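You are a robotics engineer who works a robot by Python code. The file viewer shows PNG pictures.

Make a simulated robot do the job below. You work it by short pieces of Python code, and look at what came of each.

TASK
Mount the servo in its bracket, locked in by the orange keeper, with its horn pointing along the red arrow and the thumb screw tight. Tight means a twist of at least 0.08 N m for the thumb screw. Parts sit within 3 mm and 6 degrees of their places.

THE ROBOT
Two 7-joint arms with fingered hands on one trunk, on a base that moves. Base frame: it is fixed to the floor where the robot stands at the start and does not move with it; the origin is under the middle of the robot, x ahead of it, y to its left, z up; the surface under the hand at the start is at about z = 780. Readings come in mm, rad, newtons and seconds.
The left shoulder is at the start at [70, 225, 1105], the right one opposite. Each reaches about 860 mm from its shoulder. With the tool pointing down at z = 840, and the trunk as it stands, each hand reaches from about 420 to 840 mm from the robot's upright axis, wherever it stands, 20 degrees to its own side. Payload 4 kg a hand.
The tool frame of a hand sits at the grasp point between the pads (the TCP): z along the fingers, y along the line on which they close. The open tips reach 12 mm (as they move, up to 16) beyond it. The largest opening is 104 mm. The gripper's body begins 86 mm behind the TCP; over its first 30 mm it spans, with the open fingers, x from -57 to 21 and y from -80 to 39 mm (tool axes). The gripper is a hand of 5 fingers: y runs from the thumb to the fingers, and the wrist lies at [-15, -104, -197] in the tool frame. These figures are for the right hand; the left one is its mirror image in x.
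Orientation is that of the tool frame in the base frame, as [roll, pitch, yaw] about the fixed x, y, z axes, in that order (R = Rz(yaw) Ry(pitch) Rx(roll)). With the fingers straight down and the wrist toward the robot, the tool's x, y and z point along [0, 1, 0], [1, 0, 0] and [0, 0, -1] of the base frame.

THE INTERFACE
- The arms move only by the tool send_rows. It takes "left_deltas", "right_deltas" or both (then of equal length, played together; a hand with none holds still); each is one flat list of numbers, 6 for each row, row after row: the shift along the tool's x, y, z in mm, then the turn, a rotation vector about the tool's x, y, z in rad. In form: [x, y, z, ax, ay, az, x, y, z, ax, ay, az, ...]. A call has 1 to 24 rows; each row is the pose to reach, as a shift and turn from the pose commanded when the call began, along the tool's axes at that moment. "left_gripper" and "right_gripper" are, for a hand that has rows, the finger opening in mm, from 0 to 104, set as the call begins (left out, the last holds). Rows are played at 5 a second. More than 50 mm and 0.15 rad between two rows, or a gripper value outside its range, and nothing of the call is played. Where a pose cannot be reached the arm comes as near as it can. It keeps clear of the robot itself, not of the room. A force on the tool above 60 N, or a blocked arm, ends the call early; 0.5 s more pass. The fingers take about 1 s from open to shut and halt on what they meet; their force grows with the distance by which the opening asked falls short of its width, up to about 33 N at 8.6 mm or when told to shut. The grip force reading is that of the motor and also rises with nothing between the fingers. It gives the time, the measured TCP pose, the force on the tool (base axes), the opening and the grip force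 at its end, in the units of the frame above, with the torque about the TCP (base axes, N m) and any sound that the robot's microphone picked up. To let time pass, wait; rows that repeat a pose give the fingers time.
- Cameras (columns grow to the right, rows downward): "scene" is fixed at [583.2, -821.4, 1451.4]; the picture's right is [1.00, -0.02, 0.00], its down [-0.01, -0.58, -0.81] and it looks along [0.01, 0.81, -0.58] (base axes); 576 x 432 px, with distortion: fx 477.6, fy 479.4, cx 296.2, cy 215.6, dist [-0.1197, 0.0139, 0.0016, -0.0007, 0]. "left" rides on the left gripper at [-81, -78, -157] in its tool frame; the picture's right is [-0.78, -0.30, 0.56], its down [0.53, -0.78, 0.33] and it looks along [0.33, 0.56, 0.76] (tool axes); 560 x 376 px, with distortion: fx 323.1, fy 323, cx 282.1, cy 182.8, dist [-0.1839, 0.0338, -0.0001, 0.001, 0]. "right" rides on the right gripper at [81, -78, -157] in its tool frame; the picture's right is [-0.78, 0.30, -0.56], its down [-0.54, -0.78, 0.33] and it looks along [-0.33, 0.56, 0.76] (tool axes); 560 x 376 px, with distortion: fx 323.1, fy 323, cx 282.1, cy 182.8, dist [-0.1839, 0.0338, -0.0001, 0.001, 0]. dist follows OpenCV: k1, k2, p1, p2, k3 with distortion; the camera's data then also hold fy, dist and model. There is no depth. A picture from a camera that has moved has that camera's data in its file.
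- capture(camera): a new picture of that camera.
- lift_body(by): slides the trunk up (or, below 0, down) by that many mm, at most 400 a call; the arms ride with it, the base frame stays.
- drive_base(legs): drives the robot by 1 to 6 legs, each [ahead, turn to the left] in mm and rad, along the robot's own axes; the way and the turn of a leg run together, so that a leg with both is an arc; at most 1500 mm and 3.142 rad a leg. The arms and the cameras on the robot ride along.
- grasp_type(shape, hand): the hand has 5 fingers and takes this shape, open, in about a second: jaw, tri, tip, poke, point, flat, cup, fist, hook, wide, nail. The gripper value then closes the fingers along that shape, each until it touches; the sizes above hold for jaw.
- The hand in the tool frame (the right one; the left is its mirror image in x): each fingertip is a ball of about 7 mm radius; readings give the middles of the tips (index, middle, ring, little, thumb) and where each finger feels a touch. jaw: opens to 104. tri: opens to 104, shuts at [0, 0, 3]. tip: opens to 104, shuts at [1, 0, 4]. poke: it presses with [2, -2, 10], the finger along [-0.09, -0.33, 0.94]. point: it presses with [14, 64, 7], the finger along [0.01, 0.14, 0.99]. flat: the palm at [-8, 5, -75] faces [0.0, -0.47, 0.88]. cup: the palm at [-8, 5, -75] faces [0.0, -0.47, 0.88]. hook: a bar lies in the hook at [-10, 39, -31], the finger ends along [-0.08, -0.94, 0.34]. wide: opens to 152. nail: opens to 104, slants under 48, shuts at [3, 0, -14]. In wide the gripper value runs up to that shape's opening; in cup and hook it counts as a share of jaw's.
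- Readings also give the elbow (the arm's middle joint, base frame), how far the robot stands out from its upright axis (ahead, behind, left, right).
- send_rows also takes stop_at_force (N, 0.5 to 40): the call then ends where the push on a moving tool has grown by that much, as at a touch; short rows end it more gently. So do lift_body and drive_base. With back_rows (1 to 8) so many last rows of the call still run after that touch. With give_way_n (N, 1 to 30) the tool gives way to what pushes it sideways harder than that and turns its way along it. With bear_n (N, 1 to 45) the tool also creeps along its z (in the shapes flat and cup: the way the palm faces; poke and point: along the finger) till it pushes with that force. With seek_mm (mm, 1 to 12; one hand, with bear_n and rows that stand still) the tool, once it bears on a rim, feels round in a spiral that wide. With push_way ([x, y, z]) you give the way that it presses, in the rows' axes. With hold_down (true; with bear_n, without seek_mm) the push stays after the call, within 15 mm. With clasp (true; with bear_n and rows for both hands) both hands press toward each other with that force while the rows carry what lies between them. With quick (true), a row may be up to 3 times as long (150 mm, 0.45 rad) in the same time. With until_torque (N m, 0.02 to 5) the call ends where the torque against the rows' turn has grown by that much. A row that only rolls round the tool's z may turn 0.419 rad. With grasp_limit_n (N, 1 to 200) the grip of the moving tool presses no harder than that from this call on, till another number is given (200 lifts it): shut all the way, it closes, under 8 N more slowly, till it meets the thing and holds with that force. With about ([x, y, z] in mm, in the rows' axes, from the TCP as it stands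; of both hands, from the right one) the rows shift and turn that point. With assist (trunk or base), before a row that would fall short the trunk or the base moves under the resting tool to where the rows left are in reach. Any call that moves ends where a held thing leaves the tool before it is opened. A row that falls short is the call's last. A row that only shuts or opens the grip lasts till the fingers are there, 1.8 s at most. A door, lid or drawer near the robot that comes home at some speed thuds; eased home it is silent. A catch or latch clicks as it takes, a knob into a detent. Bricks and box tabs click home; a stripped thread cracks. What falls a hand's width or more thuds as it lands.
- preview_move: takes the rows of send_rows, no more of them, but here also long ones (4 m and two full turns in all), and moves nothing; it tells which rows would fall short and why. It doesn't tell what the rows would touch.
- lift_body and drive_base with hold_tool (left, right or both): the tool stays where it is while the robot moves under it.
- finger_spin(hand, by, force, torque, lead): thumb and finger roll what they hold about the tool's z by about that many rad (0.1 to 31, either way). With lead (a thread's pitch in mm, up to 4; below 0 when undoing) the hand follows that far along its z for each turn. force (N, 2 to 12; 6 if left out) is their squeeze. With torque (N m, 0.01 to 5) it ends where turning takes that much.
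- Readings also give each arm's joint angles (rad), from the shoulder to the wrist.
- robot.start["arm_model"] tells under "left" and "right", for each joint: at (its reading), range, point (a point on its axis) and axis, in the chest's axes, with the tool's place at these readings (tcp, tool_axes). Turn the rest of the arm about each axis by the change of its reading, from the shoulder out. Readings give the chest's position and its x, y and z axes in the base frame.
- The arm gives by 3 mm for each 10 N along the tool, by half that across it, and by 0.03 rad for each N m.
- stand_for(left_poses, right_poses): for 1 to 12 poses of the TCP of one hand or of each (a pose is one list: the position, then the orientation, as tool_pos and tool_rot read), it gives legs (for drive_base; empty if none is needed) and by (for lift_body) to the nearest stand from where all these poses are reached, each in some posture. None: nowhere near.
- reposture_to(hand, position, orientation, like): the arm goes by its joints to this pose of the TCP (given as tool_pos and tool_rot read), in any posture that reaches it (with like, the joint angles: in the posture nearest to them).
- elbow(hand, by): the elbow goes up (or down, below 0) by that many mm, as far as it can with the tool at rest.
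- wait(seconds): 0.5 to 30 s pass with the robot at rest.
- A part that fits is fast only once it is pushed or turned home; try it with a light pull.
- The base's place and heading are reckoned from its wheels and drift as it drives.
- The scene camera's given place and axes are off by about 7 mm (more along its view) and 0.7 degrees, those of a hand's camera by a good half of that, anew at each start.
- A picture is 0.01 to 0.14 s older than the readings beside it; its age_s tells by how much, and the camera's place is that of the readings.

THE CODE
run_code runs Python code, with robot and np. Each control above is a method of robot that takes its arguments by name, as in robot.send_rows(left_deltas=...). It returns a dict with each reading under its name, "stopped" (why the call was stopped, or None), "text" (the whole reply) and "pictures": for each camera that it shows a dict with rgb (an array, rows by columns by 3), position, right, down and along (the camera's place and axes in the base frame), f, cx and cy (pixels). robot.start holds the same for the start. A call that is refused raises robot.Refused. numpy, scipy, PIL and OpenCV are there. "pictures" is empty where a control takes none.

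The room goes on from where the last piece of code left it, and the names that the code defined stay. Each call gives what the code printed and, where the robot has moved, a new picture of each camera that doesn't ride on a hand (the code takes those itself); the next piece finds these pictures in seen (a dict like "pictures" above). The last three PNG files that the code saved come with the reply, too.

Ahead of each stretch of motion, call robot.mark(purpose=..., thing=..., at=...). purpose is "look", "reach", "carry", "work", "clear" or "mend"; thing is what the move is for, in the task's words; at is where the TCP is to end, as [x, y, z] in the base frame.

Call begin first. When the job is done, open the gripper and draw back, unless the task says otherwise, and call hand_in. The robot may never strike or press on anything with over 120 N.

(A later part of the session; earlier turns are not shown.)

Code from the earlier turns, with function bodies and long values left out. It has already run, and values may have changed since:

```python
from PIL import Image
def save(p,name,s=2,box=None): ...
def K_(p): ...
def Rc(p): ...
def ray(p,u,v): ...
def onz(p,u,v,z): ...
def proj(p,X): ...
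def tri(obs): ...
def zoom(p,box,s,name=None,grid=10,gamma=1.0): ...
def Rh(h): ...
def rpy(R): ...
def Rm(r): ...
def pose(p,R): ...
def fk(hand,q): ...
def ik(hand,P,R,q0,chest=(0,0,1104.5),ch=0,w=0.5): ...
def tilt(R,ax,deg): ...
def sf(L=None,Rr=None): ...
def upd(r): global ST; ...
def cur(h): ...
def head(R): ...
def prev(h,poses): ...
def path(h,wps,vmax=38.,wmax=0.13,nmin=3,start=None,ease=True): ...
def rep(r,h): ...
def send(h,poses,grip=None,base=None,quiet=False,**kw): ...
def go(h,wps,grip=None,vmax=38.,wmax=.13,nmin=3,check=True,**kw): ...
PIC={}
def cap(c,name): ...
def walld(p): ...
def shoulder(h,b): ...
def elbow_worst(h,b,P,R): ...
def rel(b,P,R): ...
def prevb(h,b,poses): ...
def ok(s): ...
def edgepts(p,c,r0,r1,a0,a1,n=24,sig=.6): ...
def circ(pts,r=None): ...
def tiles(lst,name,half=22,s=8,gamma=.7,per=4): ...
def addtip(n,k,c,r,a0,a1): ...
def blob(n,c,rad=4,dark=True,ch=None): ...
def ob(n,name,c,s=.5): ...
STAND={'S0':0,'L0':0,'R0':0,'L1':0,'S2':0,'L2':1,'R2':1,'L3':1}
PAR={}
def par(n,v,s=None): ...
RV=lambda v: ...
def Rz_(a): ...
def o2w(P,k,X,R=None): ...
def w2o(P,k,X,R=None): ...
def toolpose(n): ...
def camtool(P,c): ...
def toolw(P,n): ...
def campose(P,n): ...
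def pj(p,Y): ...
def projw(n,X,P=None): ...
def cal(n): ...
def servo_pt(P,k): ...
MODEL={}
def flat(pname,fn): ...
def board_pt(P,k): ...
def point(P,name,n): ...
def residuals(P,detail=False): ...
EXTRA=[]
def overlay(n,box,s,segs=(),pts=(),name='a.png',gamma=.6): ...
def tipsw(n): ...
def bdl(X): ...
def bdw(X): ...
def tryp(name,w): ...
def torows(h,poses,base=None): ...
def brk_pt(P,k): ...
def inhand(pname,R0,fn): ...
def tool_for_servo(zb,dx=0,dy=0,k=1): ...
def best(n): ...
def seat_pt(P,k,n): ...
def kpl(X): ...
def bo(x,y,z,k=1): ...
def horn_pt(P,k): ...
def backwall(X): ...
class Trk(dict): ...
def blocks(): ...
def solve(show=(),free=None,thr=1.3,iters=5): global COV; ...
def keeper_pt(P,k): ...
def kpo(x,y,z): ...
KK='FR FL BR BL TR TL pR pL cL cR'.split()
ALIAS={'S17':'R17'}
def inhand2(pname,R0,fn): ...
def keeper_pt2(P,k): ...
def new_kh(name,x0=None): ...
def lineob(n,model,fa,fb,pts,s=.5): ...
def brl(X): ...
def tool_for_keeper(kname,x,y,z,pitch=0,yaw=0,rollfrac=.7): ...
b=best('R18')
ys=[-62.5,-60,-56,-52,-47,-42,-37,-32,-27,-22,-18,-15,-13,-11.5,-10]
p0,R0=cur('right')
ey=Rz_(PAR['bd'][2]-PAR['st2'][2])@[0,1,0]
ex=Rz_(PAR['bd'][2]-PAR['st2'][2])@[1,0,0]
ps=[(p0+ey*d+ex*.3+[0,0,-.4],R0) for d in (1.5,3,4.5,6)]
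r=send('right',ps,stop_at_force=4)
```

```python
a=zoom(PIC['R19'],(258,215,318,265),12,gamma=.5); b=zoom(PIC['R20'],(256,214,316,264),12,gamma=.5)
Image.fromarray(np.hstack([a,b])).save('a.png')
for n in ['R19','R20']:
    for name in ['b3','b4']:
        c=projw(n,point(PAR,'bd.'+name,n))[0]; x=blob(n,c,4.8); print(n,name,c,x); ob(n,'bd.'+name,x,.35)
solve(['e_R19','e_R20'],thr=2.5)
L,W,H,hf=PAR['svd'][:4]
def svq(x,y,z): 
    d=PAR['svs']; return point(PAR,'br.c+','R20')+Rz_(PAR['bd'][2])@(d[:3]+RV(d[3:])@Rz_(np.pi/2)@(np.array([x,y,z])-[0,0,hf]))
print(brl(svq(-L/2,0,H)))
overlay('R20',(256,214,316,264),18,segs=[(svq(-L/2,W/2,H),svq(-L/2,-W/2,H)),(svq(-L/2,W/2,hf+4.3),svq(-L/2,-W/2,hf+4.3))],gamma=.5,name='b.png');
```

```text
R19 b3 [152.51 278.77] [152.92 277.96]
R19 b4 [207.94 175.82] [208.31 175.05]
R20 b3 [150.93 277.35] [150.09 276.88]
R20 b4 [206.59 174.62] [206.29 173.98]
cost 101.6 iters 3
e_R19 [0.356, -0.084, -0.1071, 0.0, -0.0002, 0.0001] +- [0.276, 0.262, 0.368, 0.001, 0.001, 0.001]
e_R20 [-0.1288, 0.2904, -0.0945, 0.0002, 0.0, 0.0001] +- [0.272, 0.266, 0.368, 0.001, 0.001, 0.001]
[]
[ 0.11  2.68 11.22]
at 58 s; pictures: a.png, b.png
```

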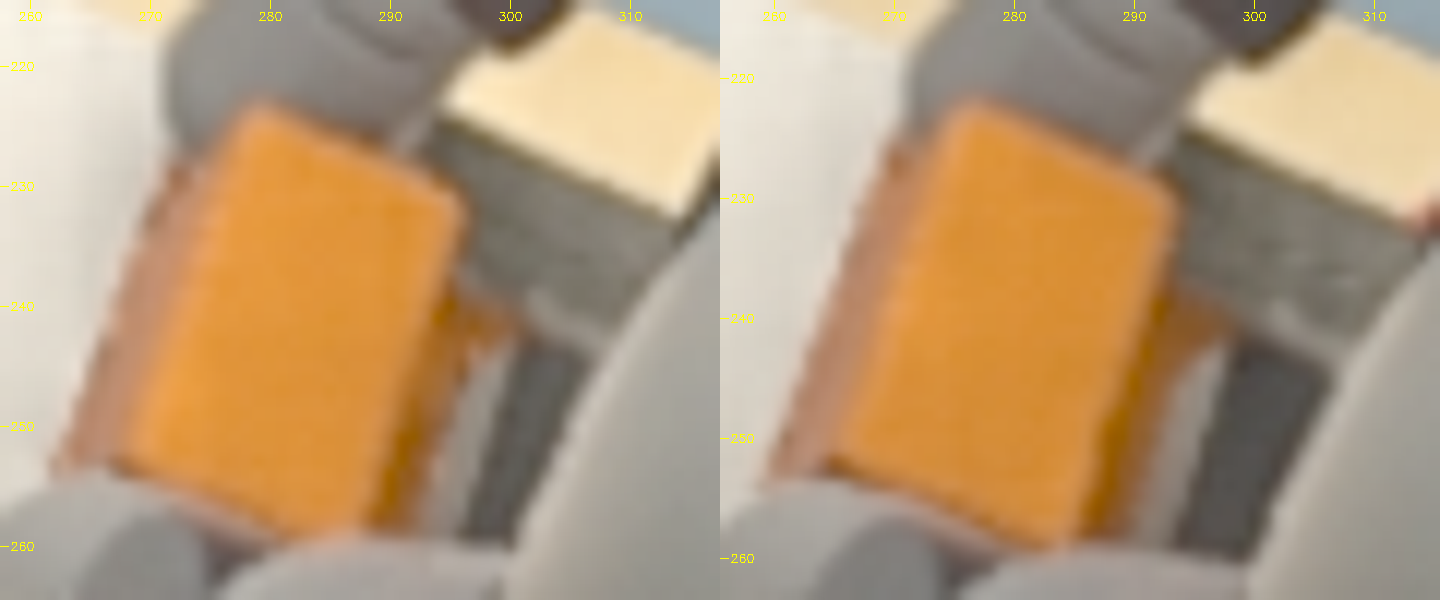

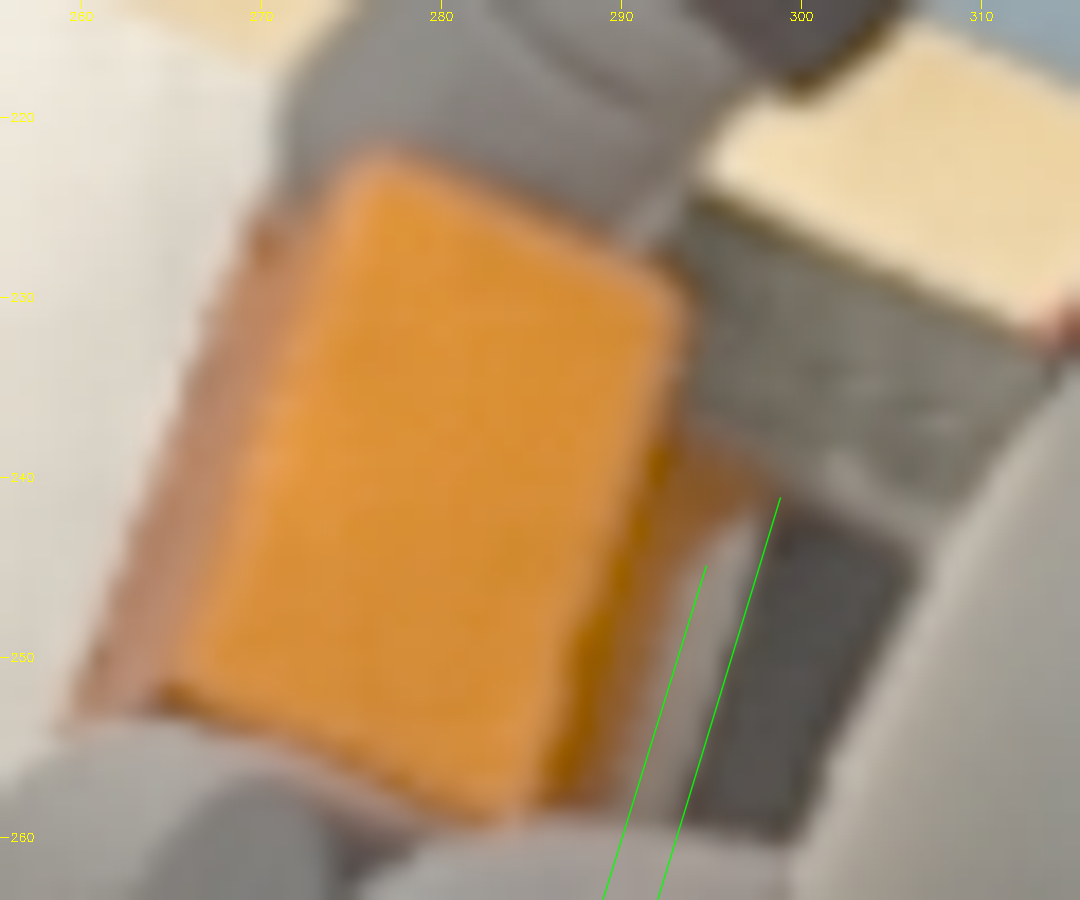

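```python
p0,R0=cur('right')
ps=[(p0+ey*d,R0) for d in (0.3,1,2.5,4,5.5,7)]
r=send('right',ps,grip=0,grasp_limit_n=13,stop_at_force=7); print(r['right_fingertips'])
print([l for l in r['text'].split('\n') if not l.startswith(('left','right','chest'))])
p=cap('right','R21'); STAND['R21']=2
zoom(p,(245,205,320,270),14,'a.png',gamma=.5);
```

```text
t=60.2 stop=stopped in row 6 (right hand): the force on the tool changed by as much as was asked; the commanded pose now lies on the row's line, as far along as the tool got right p=[470.1 -22.5 840.8] head=-170.0 z=[ 0.01 -0.27 -0.96] F=[1.0, -4.4, 0.7] T=[-0.03, -0.02, -0.08] w=16.1 gf=12.8
    right_touch: [[0.1, 9.6, 3.9], -, -, -, [-1.1, -14.1, 5.1]]
[[0.1, 13.4, 4.3], [-8.4, -3.0, -58.2], [-24.5, -4.2, -64.2], [-36.2, -5.8, -69.7], [1.6, -16.9, 3.2]]
['time_s: 60.2', 'trunk travel left (down, up): [-611.0, 329.0]', 'robot x, y, heading: [101.0, -187.5, 0.557]', 'stands out: [593.0, 270.0, 617.0, 364.0]', 'stops so far: 1', "stopped in row 6 (right hand): the force on the tool changed by as much as was asked; the commanded pose now lies on the row's line, as far along as the tool got"]
at 60 s; pictures: scene, a.png
```

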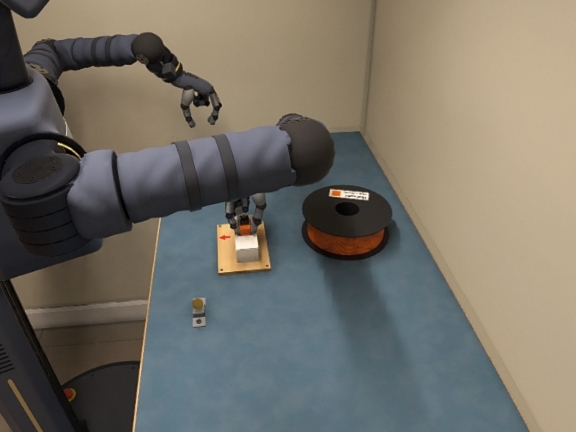

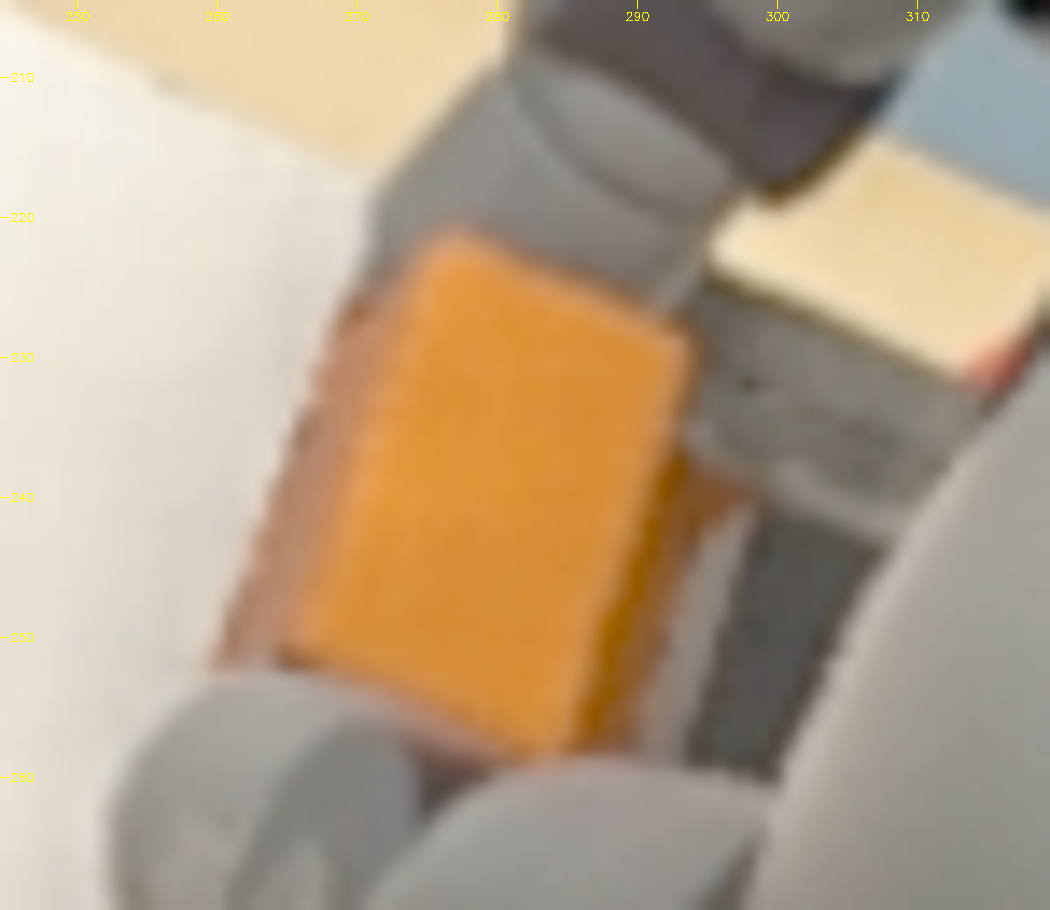

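```python
p0,R0=cur('right')
robot.mark(purpose='clear',thing='orange keeper',at=[float(x) for x in p0+[0,-25,45]])
ps=[(p0+[0,0,.3],R0),(p0+[0,0,2],R0),(p0+[0,-1,10],R0),(p0+[-1,-7,25],tilt(Rh(-166),'y',13)),(p0+[-4,-20,38],tilt(Rh(-161),'y',10)),(p0+[-7,-30,43],tilt(Rh(-158),'y',8))]
r=send('right',ps,grip=32,grasp_limit_n=6)
p=cap('right','R22'); STAND['R22']=2; cap('scene','S22');STAND['S22']=0
save(p,'a.png'); zoom(PIC['S22'],(215,200,275,270),14,'b.png',gamma=.8);
```

```text
t=63.1 stop=None right p=[462.2 -51.2 884.1] head=-157.9 z=[ 0.05 -0.12 -0.99] F=[0.1, 0.8, 0.2] T=[-0.05, -0.02, 0.02] w=34.0 gf=0.1
at 63 s; pictures: scene, a.png, b.png
```

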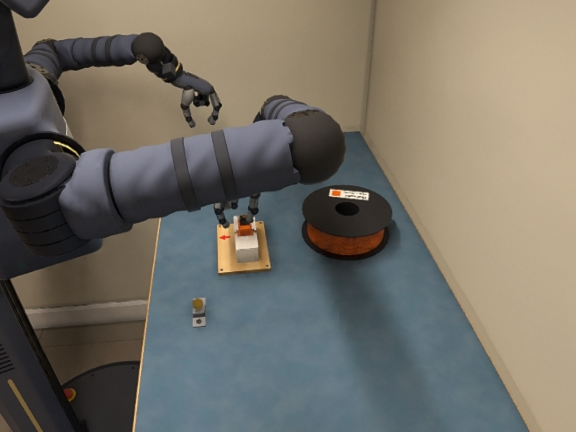

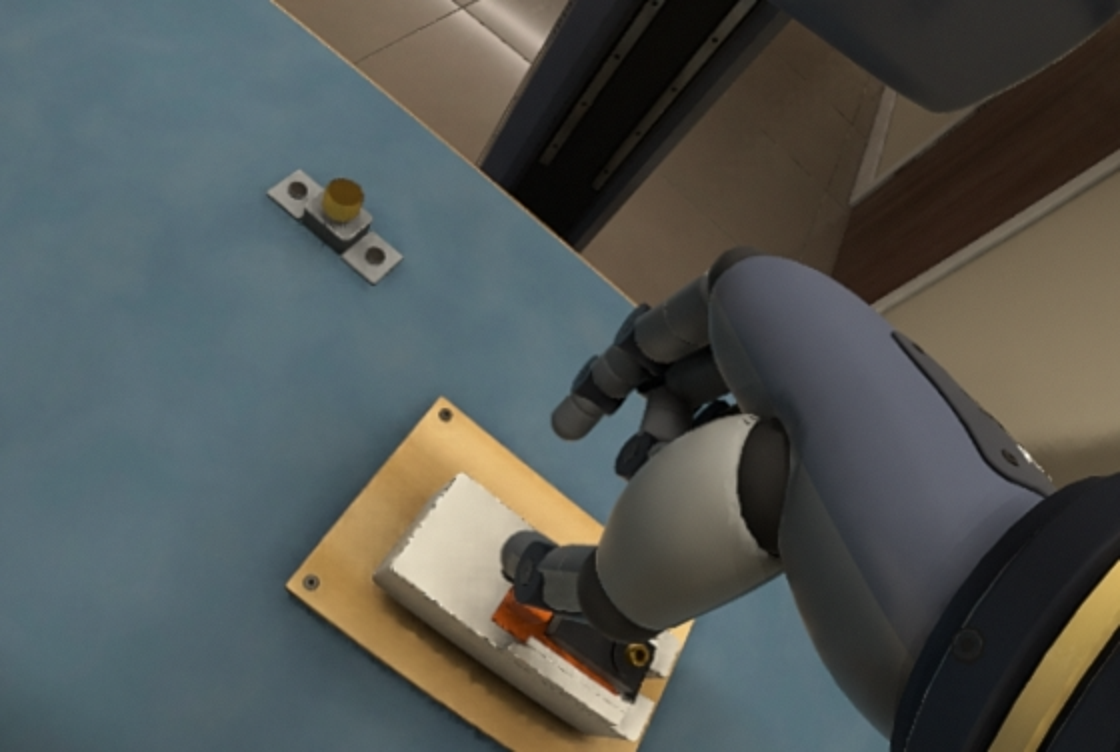

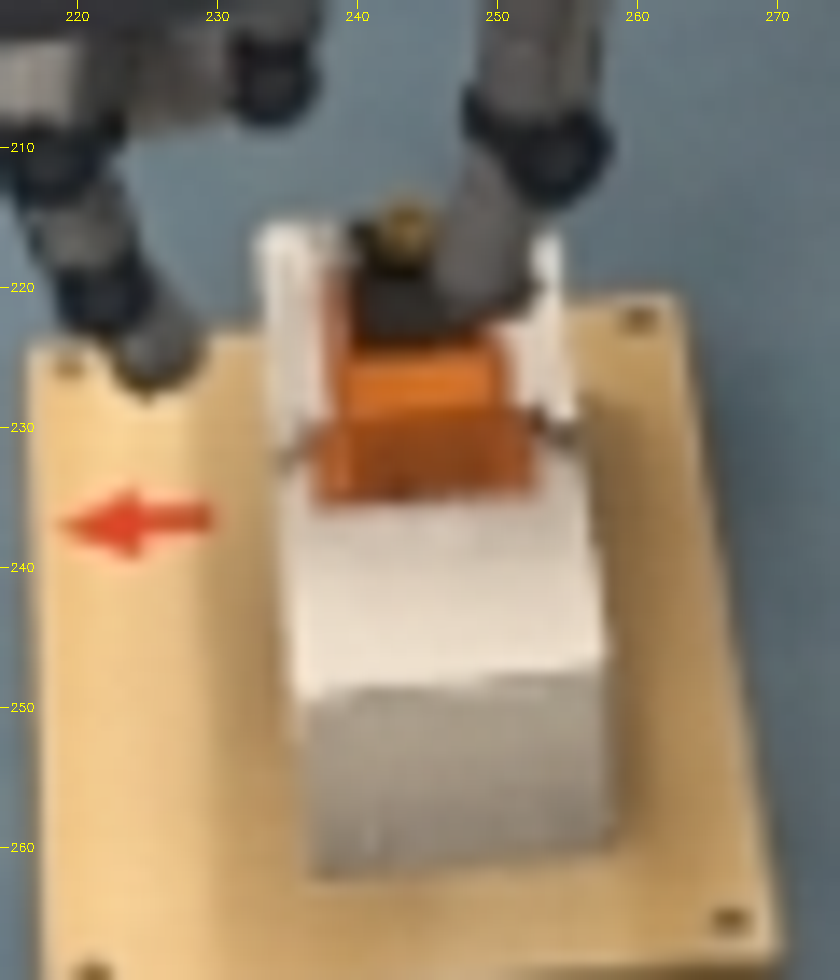

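```python
a=zoom(PIC['R22'],(128,78,208,148),9,gamma=.8); b=zoom(PIC['R17'],(162,88,242,158),9,gamma=.8)
Image.fromarray(np.hstack([a,b])).save('a.png')
zoom(PIC['R22'],(235,285,345,376),11,'b.png',gamma=.7);
```

```text
at 63 s; pictures: a.png, b.png
```

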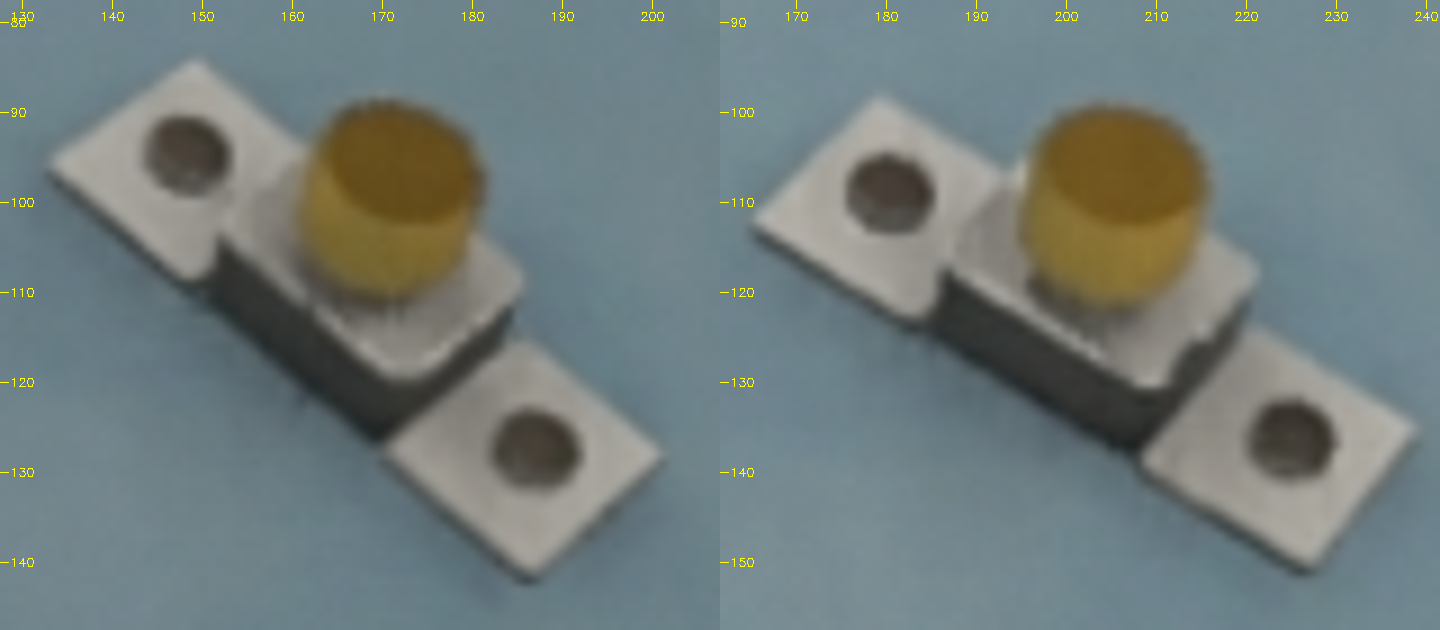

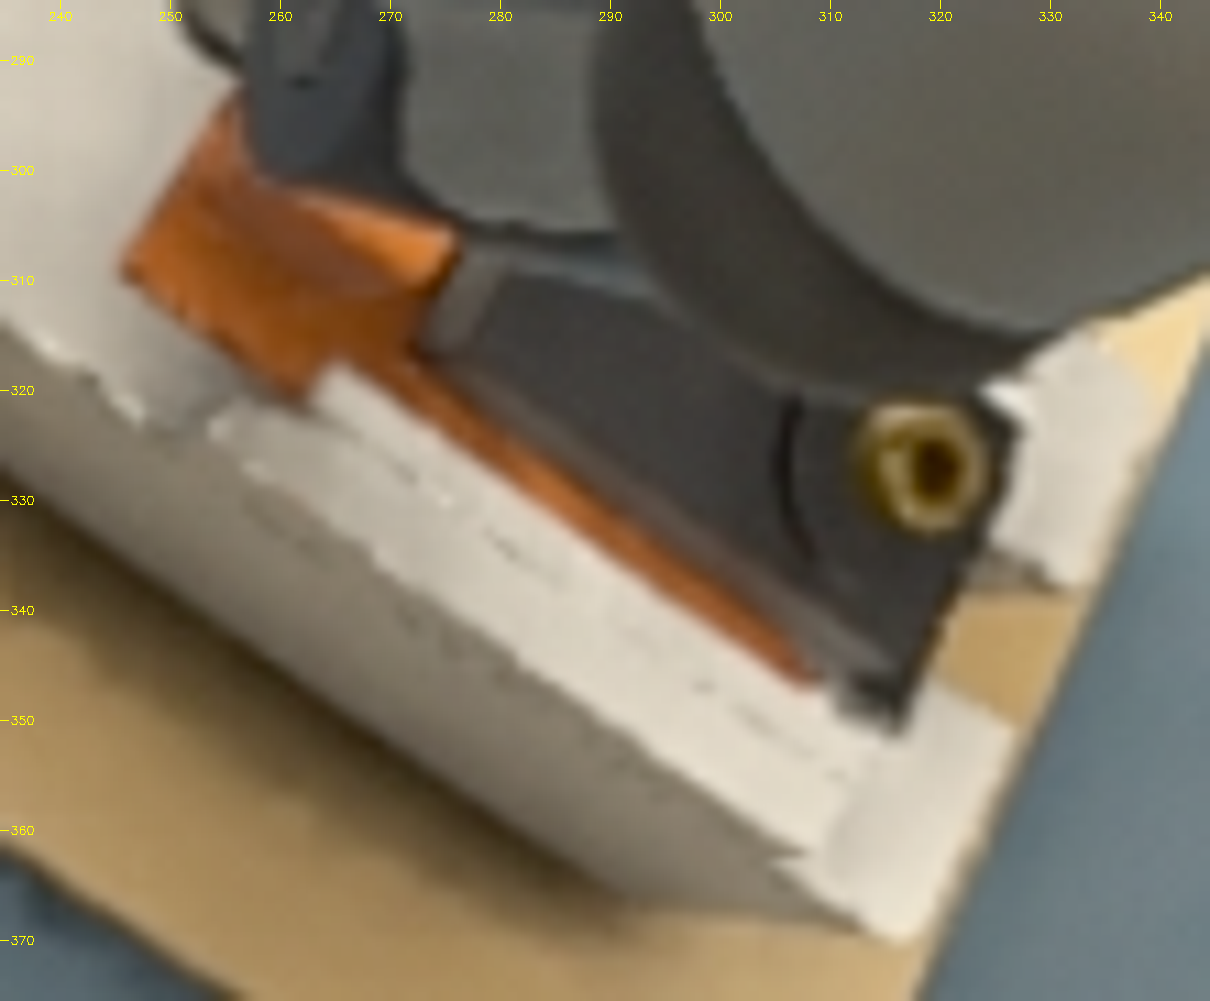

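```python
ob('R22','scr',(172.4,95.5),.5);ob('R17','scr',(206.3,105.8),.5)
for name in ['b3','b4']:
    c=projw('R22',point(PAR,'bd.'+name,'R22'))[0]; x=blob('R22',c,4.3); print(name,c,x); ob('R22','bd.'+name,x,.35)
MODEL['sp']=lambda P,k,n:P['spl']; par('spl',point(PAR,'svs.S','R22'),[1.5,1.5,1.])
ob('R22','sp.S',(319.2,327.2),.5); ob('S22','sp.S',(243.7,215.5),.6)
EXTRA.append(lambda P:(P['spl']-point(P,'svs.S','R22'))/[.5,.5,.2])
solve(['scr','spl','hn','hnd','st2'],thr=2)
zt=PAR['zt'][0]
SCo=w2o(PAR,2,PAR['scr']); SPo=w2o(PAR,2,PAR['spl']); HNo=w2o(PAR,2,np.r_[PAR['hn'][:2],zt]); hh=np.degrees(PAR['hn'][2]-PAR['st2'][2]); bh=np.degrees(PAR['bd'][2]-PAR['st2'][2])
print(SCo,SPo,HNo,hh,bh,brl(PAR['spl']))
print(prev('left',[(HNo+[0,0,50],Rh(hh+90)),(HNo+[0,0,-2],Rh(hh+90)),(HNo+[0,0,80],Rh(hh+90)),((450,180,900),Rh(0)),(SPo+[0,0,40],Rh(bh-90)),(SPo+[0,0,-12],Rh(bh-90))]).split('\n')[0])
for h in (-100,-120,-140):
    print(h,prev('right',[(SCo+[0,0,45],Rh(h)),(SCo+[0,0,-3],Rh(h)),(SCo+[0,0,60],Rh(h)),(SPo+[0,0,60],Rh(h)),(SPo+[0,0,12],Rh(h)),(SPo+[0,0,12],Rh(h-50))]).split('\n')[0])
```

```text
b3 [155.4  290.79] [155.33 290.95]
b4 [222.32 207.01] [222.34 206.99]
cost 105.2 iters 4
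scr [408.4699, -207.9101, 807.6317] +- [0.898, 0.911, 1.031]
spl [478.4888, 15.0603, 844.5857] +- [0.595, 0.644, 0.579]
hn [357.3723, 327.7996, 0.0469] +- [0.974, 1.337, 0.028]
hnd [7.4667, 4.1741, 17.8992, 6.9791, 40.9166] +- [1.696, 1.521, 0.591, 0.294, 0.856]
st2 [8.8062, 5.3768, -0.0274] +- [0.704, 1.11, 0.002]
[('L0', 'tip4', [0.3, -2.2]), ('R0', 'tip4', [-2.1, -2.2])]
[ 400.3  -205.03  807.63] [464.17  19.78 844.59] [334.52 329.08 780.19] 4.257581531541743 9.883929418907101 [ 0.36 32.31 19.1 ]
every row is in reach
-100 every row is in reach
-120 every row is in reach
-140 every row is in reach
at 63 s; pictures: scene
```

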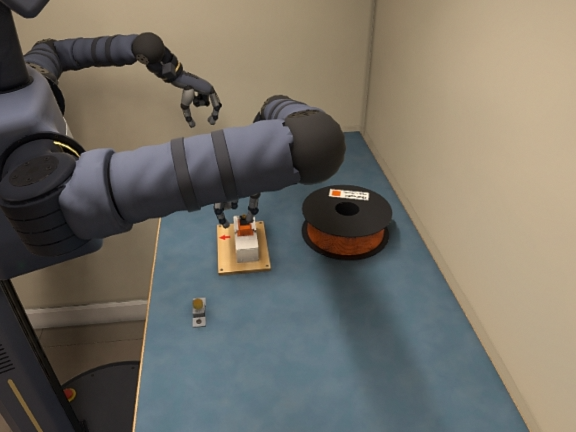

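```python
robot.mark(purpose='reach',thing='thumb screw',at=[float(x) for x in SCo+[0,0,45]])
r=go('right',[(SCo+[0,0,45],Rh(-135))]); print(r['right_joint angles'],r['right_elbow'])
p=cap('right','R23'); STAND['R23']=2; save(p,'b.png')
robot.mark(purpose='reach',thing='horn',at=[float(x) for x in HNo])
r=upd(robot.grasp_type(shape='nail',hand='left')); print(r['left_fingertips'],r['left_gripper_width'])
r=go('left',[(HNo+[0,0,40],Rh(hh+90))],grip=27); print(r['left_fingertips'],r['left_joint angles'],r['left_elbow'],walld(r['left_elbow']))
p=cap('left','L23'); STAND['L23']=2
overlay('L23',(235,170,385,320),7,pts=[point(PAR,'hn.'+k,'L23') for k in 'hub h1 h2 h3 tip'.split()]+tipsw('L23'),gamma=.7);
cap('scene','S23');STAND['S23']=0
```

```text
t=64.9 stop=None right p=[ 399.9 -206.1  853.6] head=-135.1 z=[-0. -0. -1.] F=[0.1, 0.3, -0.6] T=[-0.01, -0.01, 0.0] w=34.0 gf=0.0
[1.731, 0.717, -1.998, 2.309, -1.063, 1.445, 1.208] [604.0, -381.0, 1148.9]
[[-1.8, 54.3, 3.9], [9.7, -3.2, -45.3], [24.8, -6.8, -56.2], [35.9, -8.8, -60.7], [0.4, -59.3, 2.3]] 99.8
t=68.5 stop=None left p=[333.7 330.  819.7] head=94.7 z=[ 0.01 -0.   -1.  ] F=[1.0, -0.6, 0.4] T=[-0.03, -0.01, -0.02] w=27.2 gf=0.0
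[[-1.5, 21.0, -14.4], [8.8, -4.2, -46.8], [24.8, -6.8, -56.2], [36.5, -7.7, -62.6], [-2.8, -20.5, -15.3]] [0.894, 0.969, -1.103, 2.103, 0.614, -1.962, 1.986] [44.5, 346.0, 999.2] 169.37904429999995
at 68 s; pictures: scene, b.png, a.png
```

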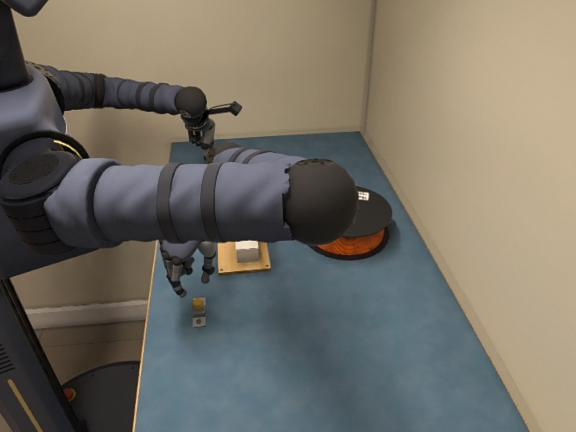

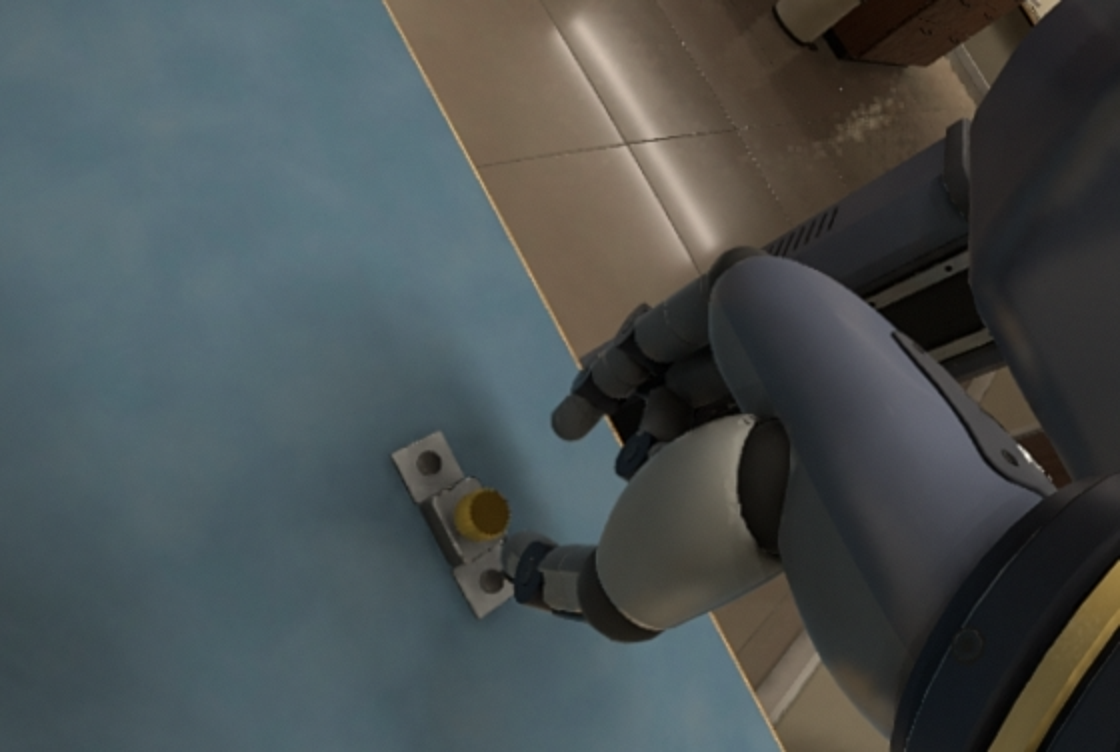

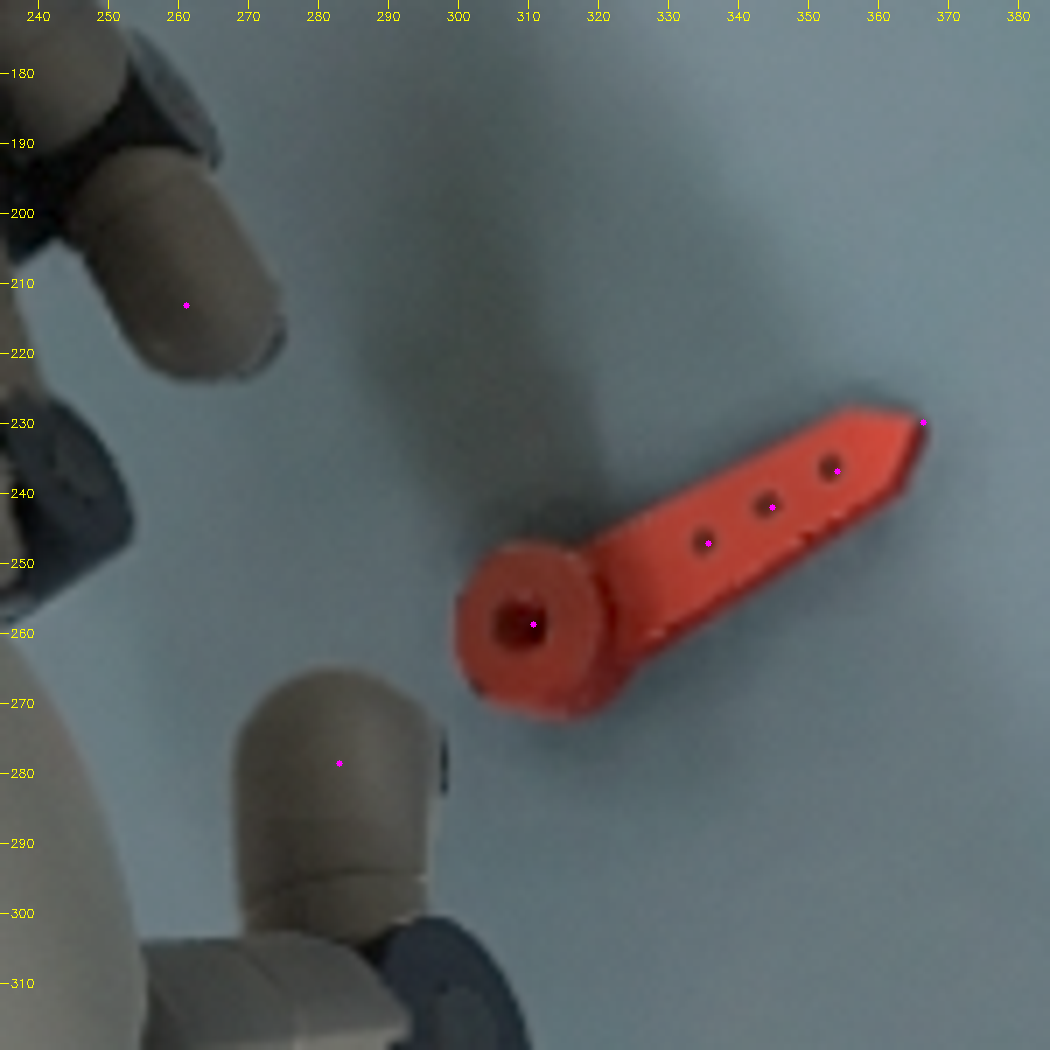

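```python
T=[]
for k,c,rad in [('hub',(308.9,258.8),6),('h1',(335,246.7),3),('h2',(344,241.7),3),('h3',(353,236.4),3)]:
    x=blob('L23',c,rad,ch=(1,0,0)); print(k,x); ob('L23','hn.'+k,x,.3 if k!='hub' else .5)
ob('L23','hn.tip',(365.8,228.8),.6)
addtip('L23',4,(282.5,279),14,150,330)
solve(['hn','hnd','zt','cam_left'],thr=2)
zt=PAR['zt'][0]; HNo=w2o(PAR,2,np.r_[PAR['hn'][:2],zt]); hh=np.degrees(PAR['hn'][2]-PAR['st2'][2]); print(HNo,hh,best('L23')[0])
def ring(c,r,R=np.eye(3),n=24): return [np.array(c)+R@[r*np.cos(a),r*np.sin(a),0] for a in np.linspace(0,2*np.pi,n+1)]
def segs(l): return list(zip(l,l[1:]))
hc=point(PAR,'hn.hub','L23')
overlay('L23',(290,220,375,280),14,segs=segs(ring(hc,8))+segs(ring(np.r_[hc[:2],zt],8)),gamma=.6);
zoom(PIC['R23'],(215,230,270,285),14,'b.png',gamma=.7);
```

```text
hub [308.97 258.96]
h1 [335.02 246.94]
h2 [343.99 241.69]
h3 [353.07 236.41]
L23 4 [282.78 280.59  15.38] r mm 8.18 nominal [281.55 263.62]
cost 106.5 iters 3
hn [356.9971, 327.4912, 0.0663] +- [0.883, 0.985, 0.012]
hnd [8.6565, 4.2737, 18.1536, 6.924, 41.4089] +- [1.138, 1.091, 0.342, 0.131, 0.471]
zt [780.2844] +- [0.733]
cam_left [0.955, -3.2064, 4.8935, 0.0059, -0.0032, -0.0059] +- [0.433, 0.414, 0.494, 0.001, 0.002, 0.001]
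[('L0', 'tip4', [0.3, -2.2]), ('R0', 'tip4', [-2.1, -2.2]), ('L23', 'tip4', [0.1, -2.1])]
[334.17 328.68 780.28] 5.37205909578146 [334.11 328.59 819.38]
at 68 s; pictures: a.png, b.png
```

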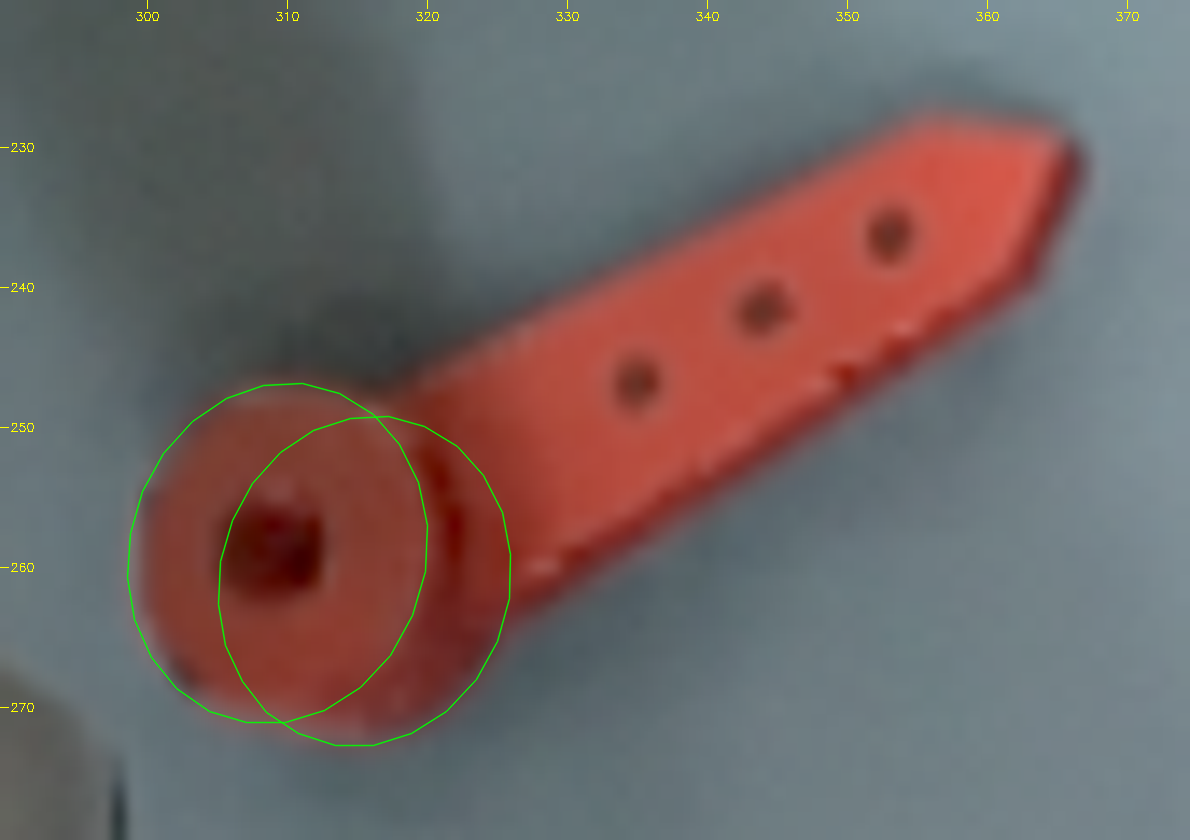

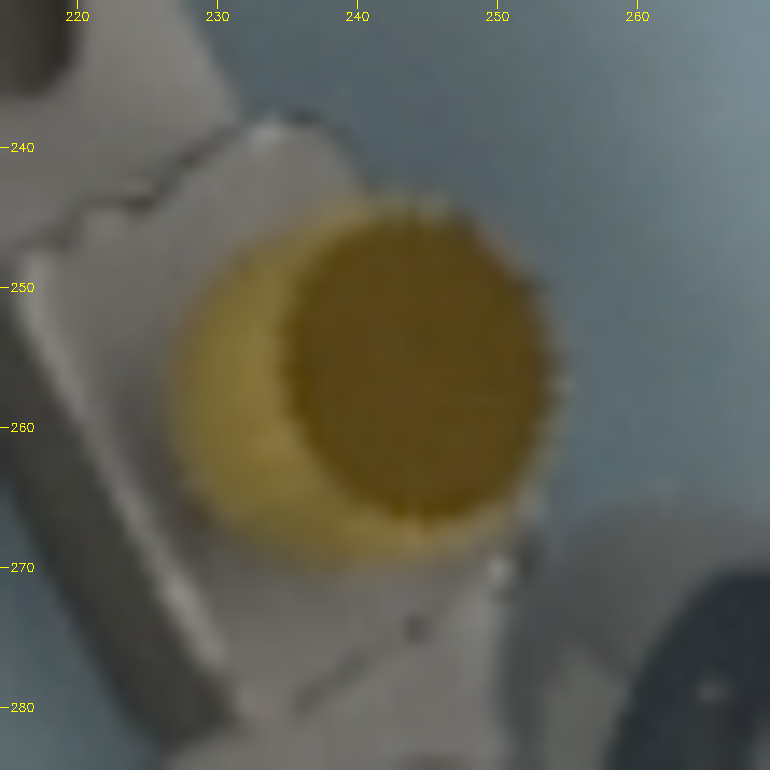

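```python
Rg=Rh(hh+90); G=HNo-Rg@np.array([-2.4,0.2,0]); G[2]=zt-1.5
b=best('L23')
robot.mark(purpose='reach',thing='horn',at=[float(G[0]),float(G[1]),float(zt-6)])
r=send('left',path('left',[(G,Rg)],vmax=13,start=b),base=b)
p=cap('left','L24'); STAND['L24']=2
overlay('L24',(235,180,365,300),8,pts=[point(PAR,'hn.'+k,'L24') for k in 'hub h1 h2 h3 tip'.split()]+tipsw('L24'),gamma=.6);
def hnl(X): return Rz_(-PAR['hn'][2])@(np.array(X)-[PAR['hn'][0],PAR['hn'][1],zt])
print([hnl(t) for t in tipsw('L24')])
```

```text
t=69.9 stop=None left p=[331.4 329.2 780. ] head=95.1 z=[-0.01 -0.   -1.  ] F=[-0.7, 0.2, -0.3] T=[-0.05, -0.02, -0.01] w=27.1 gf=0.0
[array([-1.21, 21.31, 14.17]), array([-11.45,  -3.76,  46.7 ]), array([ -0.14, -20.2 ,  15.16])]
at 70 s; pictures: scene, a.png
```

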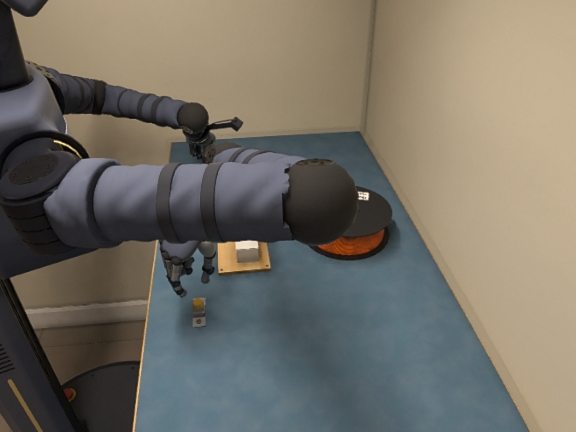

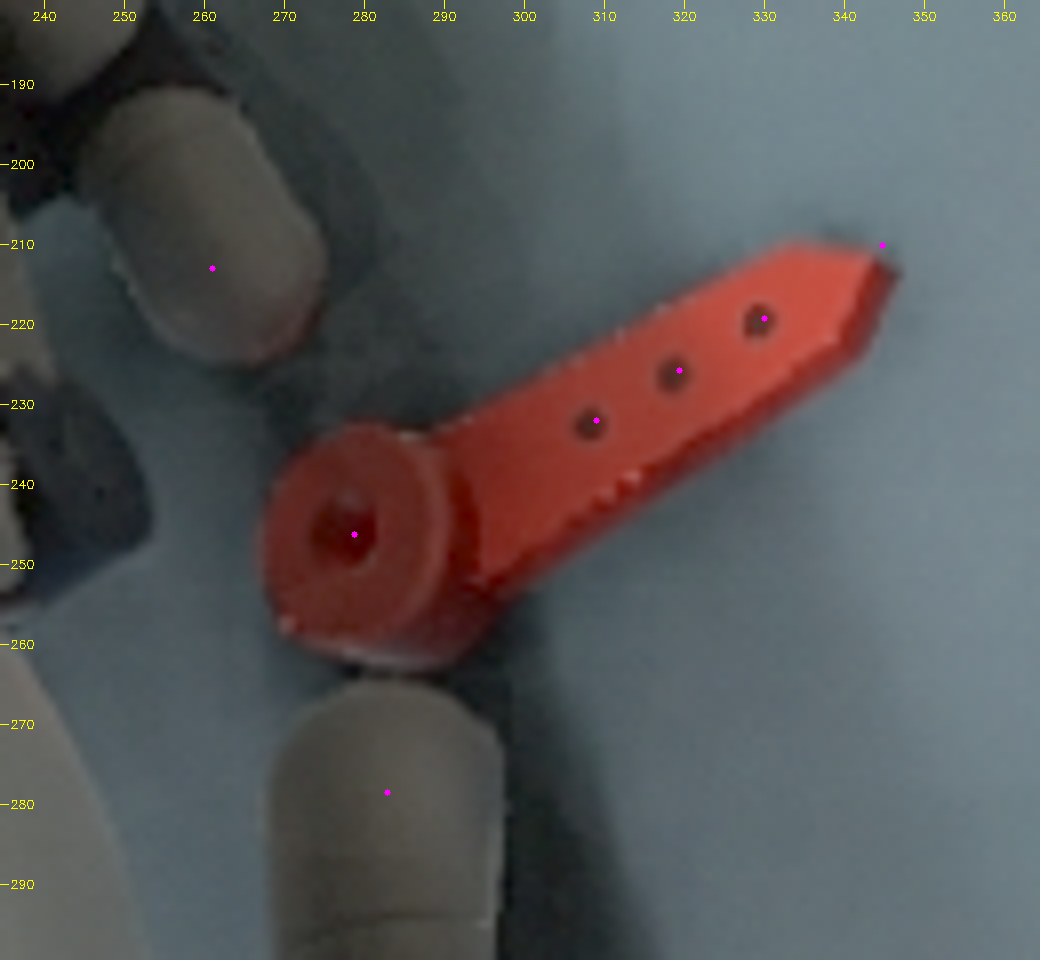

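```python
for k,c in [('hub',(277.5,246)),('h1',(308.2,232.4)),('h2',(318.6,226.2)),('h3',(329.2,219.5))]: ob('L24','hn.'+k,c,.4)
p0,R0=cur('left')
r=send('left',[(p0+[.3,0,-2.5],R0),(p0+[.3,0,-4.5],R0),(p0+[.3,0,-4.5],R0)],bear_n=3); print(r['left_fingertips'])
r=send('left',[cur('left')],grip=0,grasp_limit_n=5,bear_n=3); print(r['left_fingertips'])
p=cap('left','L25'); STAND['L25']=2
overlay('L25',(235,180,365,300),8,pts=[point(PAR,'hn.'+k,'L25') for k in 'hub h1 h2 h3 tip'.split()]+tipsw('L25'),gamma=.6);
print([hnl(t) for t in tipsw('L25')])
```

```text
t=70.8 stop=None left p=[331.4 328.7 773.3] head=95.0 z=[-0.01 -0.   -1.  ] F=[0.3, -0.5, 2.3] T=[0.0, 0.02, 0.0] w=27.2 gf=0.0
    left_touch: [[-5.4, 17.3, -7.1], -, -, -, -]
[[-1.5, 21.0, -14.4], [8.8, -4.2, -46.8], [24.8, -6.8, -56.2], [36.5, -7.7, -62.6], [-2.8, -20.5, -15.3]]
t=72.3 stop=None left p=[331.4 329.2 773.1] head=95.0 z=[-0.  0. -1.] F=[0.0, 0.0, 2.9] T=[0.03, 0.0, 0.02] w=12.7 gf=4.6
    left_touch: [[-3.7, 10.9, -10.2], -, -, -, [-2.8, -8.8, -15.1]]
[[-3.4, 11.7, -13.5], [9.2, -4.0, -52.2], [24.7, -7.5, -59.8], [35.5, -8.2, -65.3], [-3.2, -15.5, -15.1]]
[array([ 0.79, 12.45,  6.37]), array([-11.73,  -3.21,  45.11]), array([  0.44, -14.75,   7.94])]
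at 72 s; pictures: scene, a.png
```

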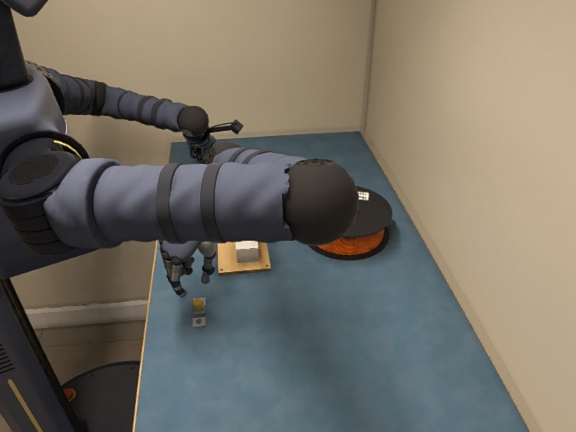

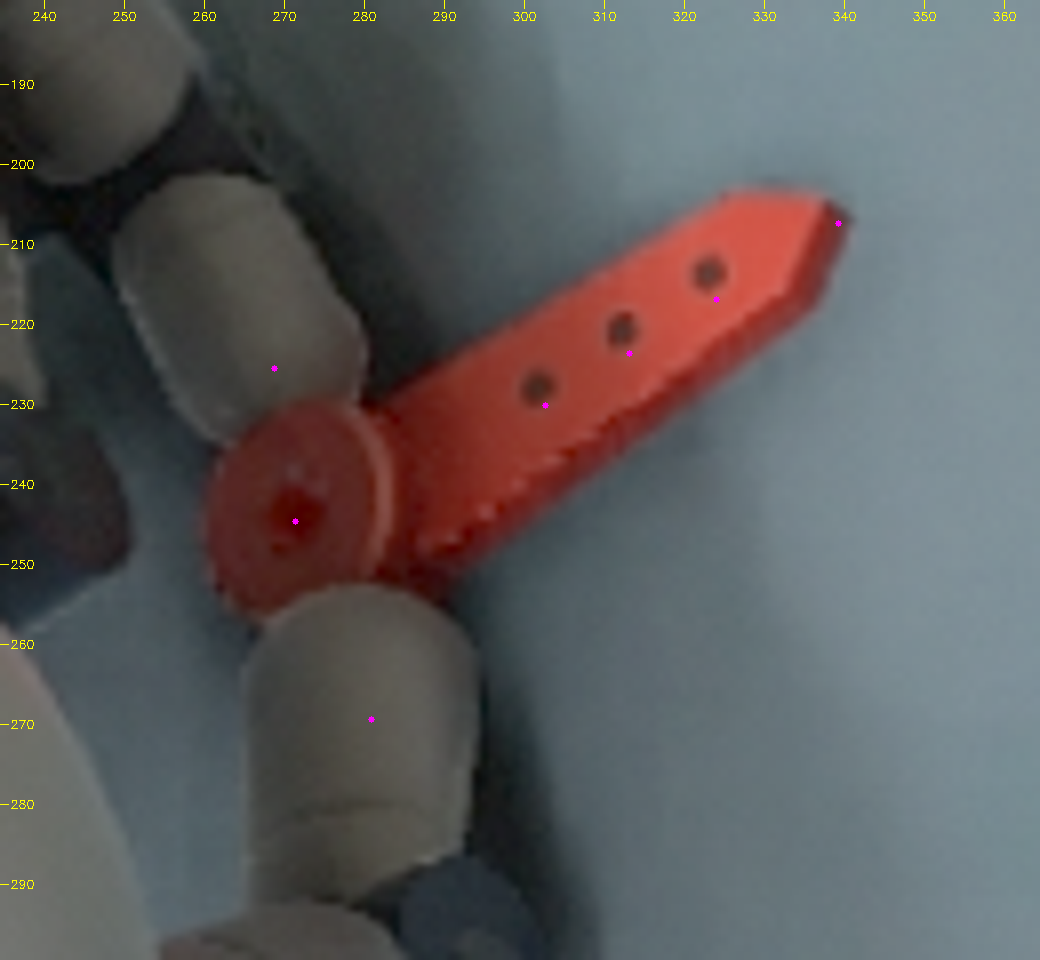

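```python
p0,R0=cur('left')
robot.mark(purpose='carry',thing='horn',at=[float(x) for x in SPo+[0,0,-10]])
lift=[(p0+[0,0,d],R0) for d in (5,13,21)]
ps=lift+path('left',[(p0+[15,-15,70],Rh(80)),((440,160,885),Rh(-5))],start=lift[-1],vmax=28,wmax=.125)
print(len(ps),prev('left',ps+[(SPo+[0,0,10],Rh(bh-90))]).split('\n')[0])
r=send('left',ps); print(r['left_fingertips'],r['left_elbow'])
p=cap('left','L26'); STAND['L26']=2; save(p,'a.png')
zoom(p,(235,180,365,300),8,'b.png',gamma=.6);
```

```text
19 every row is in reach
t=76.4 stop=None left p=[441.7 159.9 883.2] head=-4.8 z=[-0.  0. -1.] F=[-0.1, 0.1, -0.1] T=[0.01, 0.01, -0.02] w=11.5 gf=4.6
    left_touch: [[-3.1, 6.9, -14.1], -, -, -, [-3.4, -9.3, -15.4]]
[[-3.8, 11.0, -13.7], [8.8, -2.7, -56.9], [24.8, -5.4, -64.1], [37.4, -5.4, -69.2], [-1.9, -14.0, -15.1]] [85.5, 356.3, 1021.0]
at 76 s; pictures: scene, a.png, b.png
```

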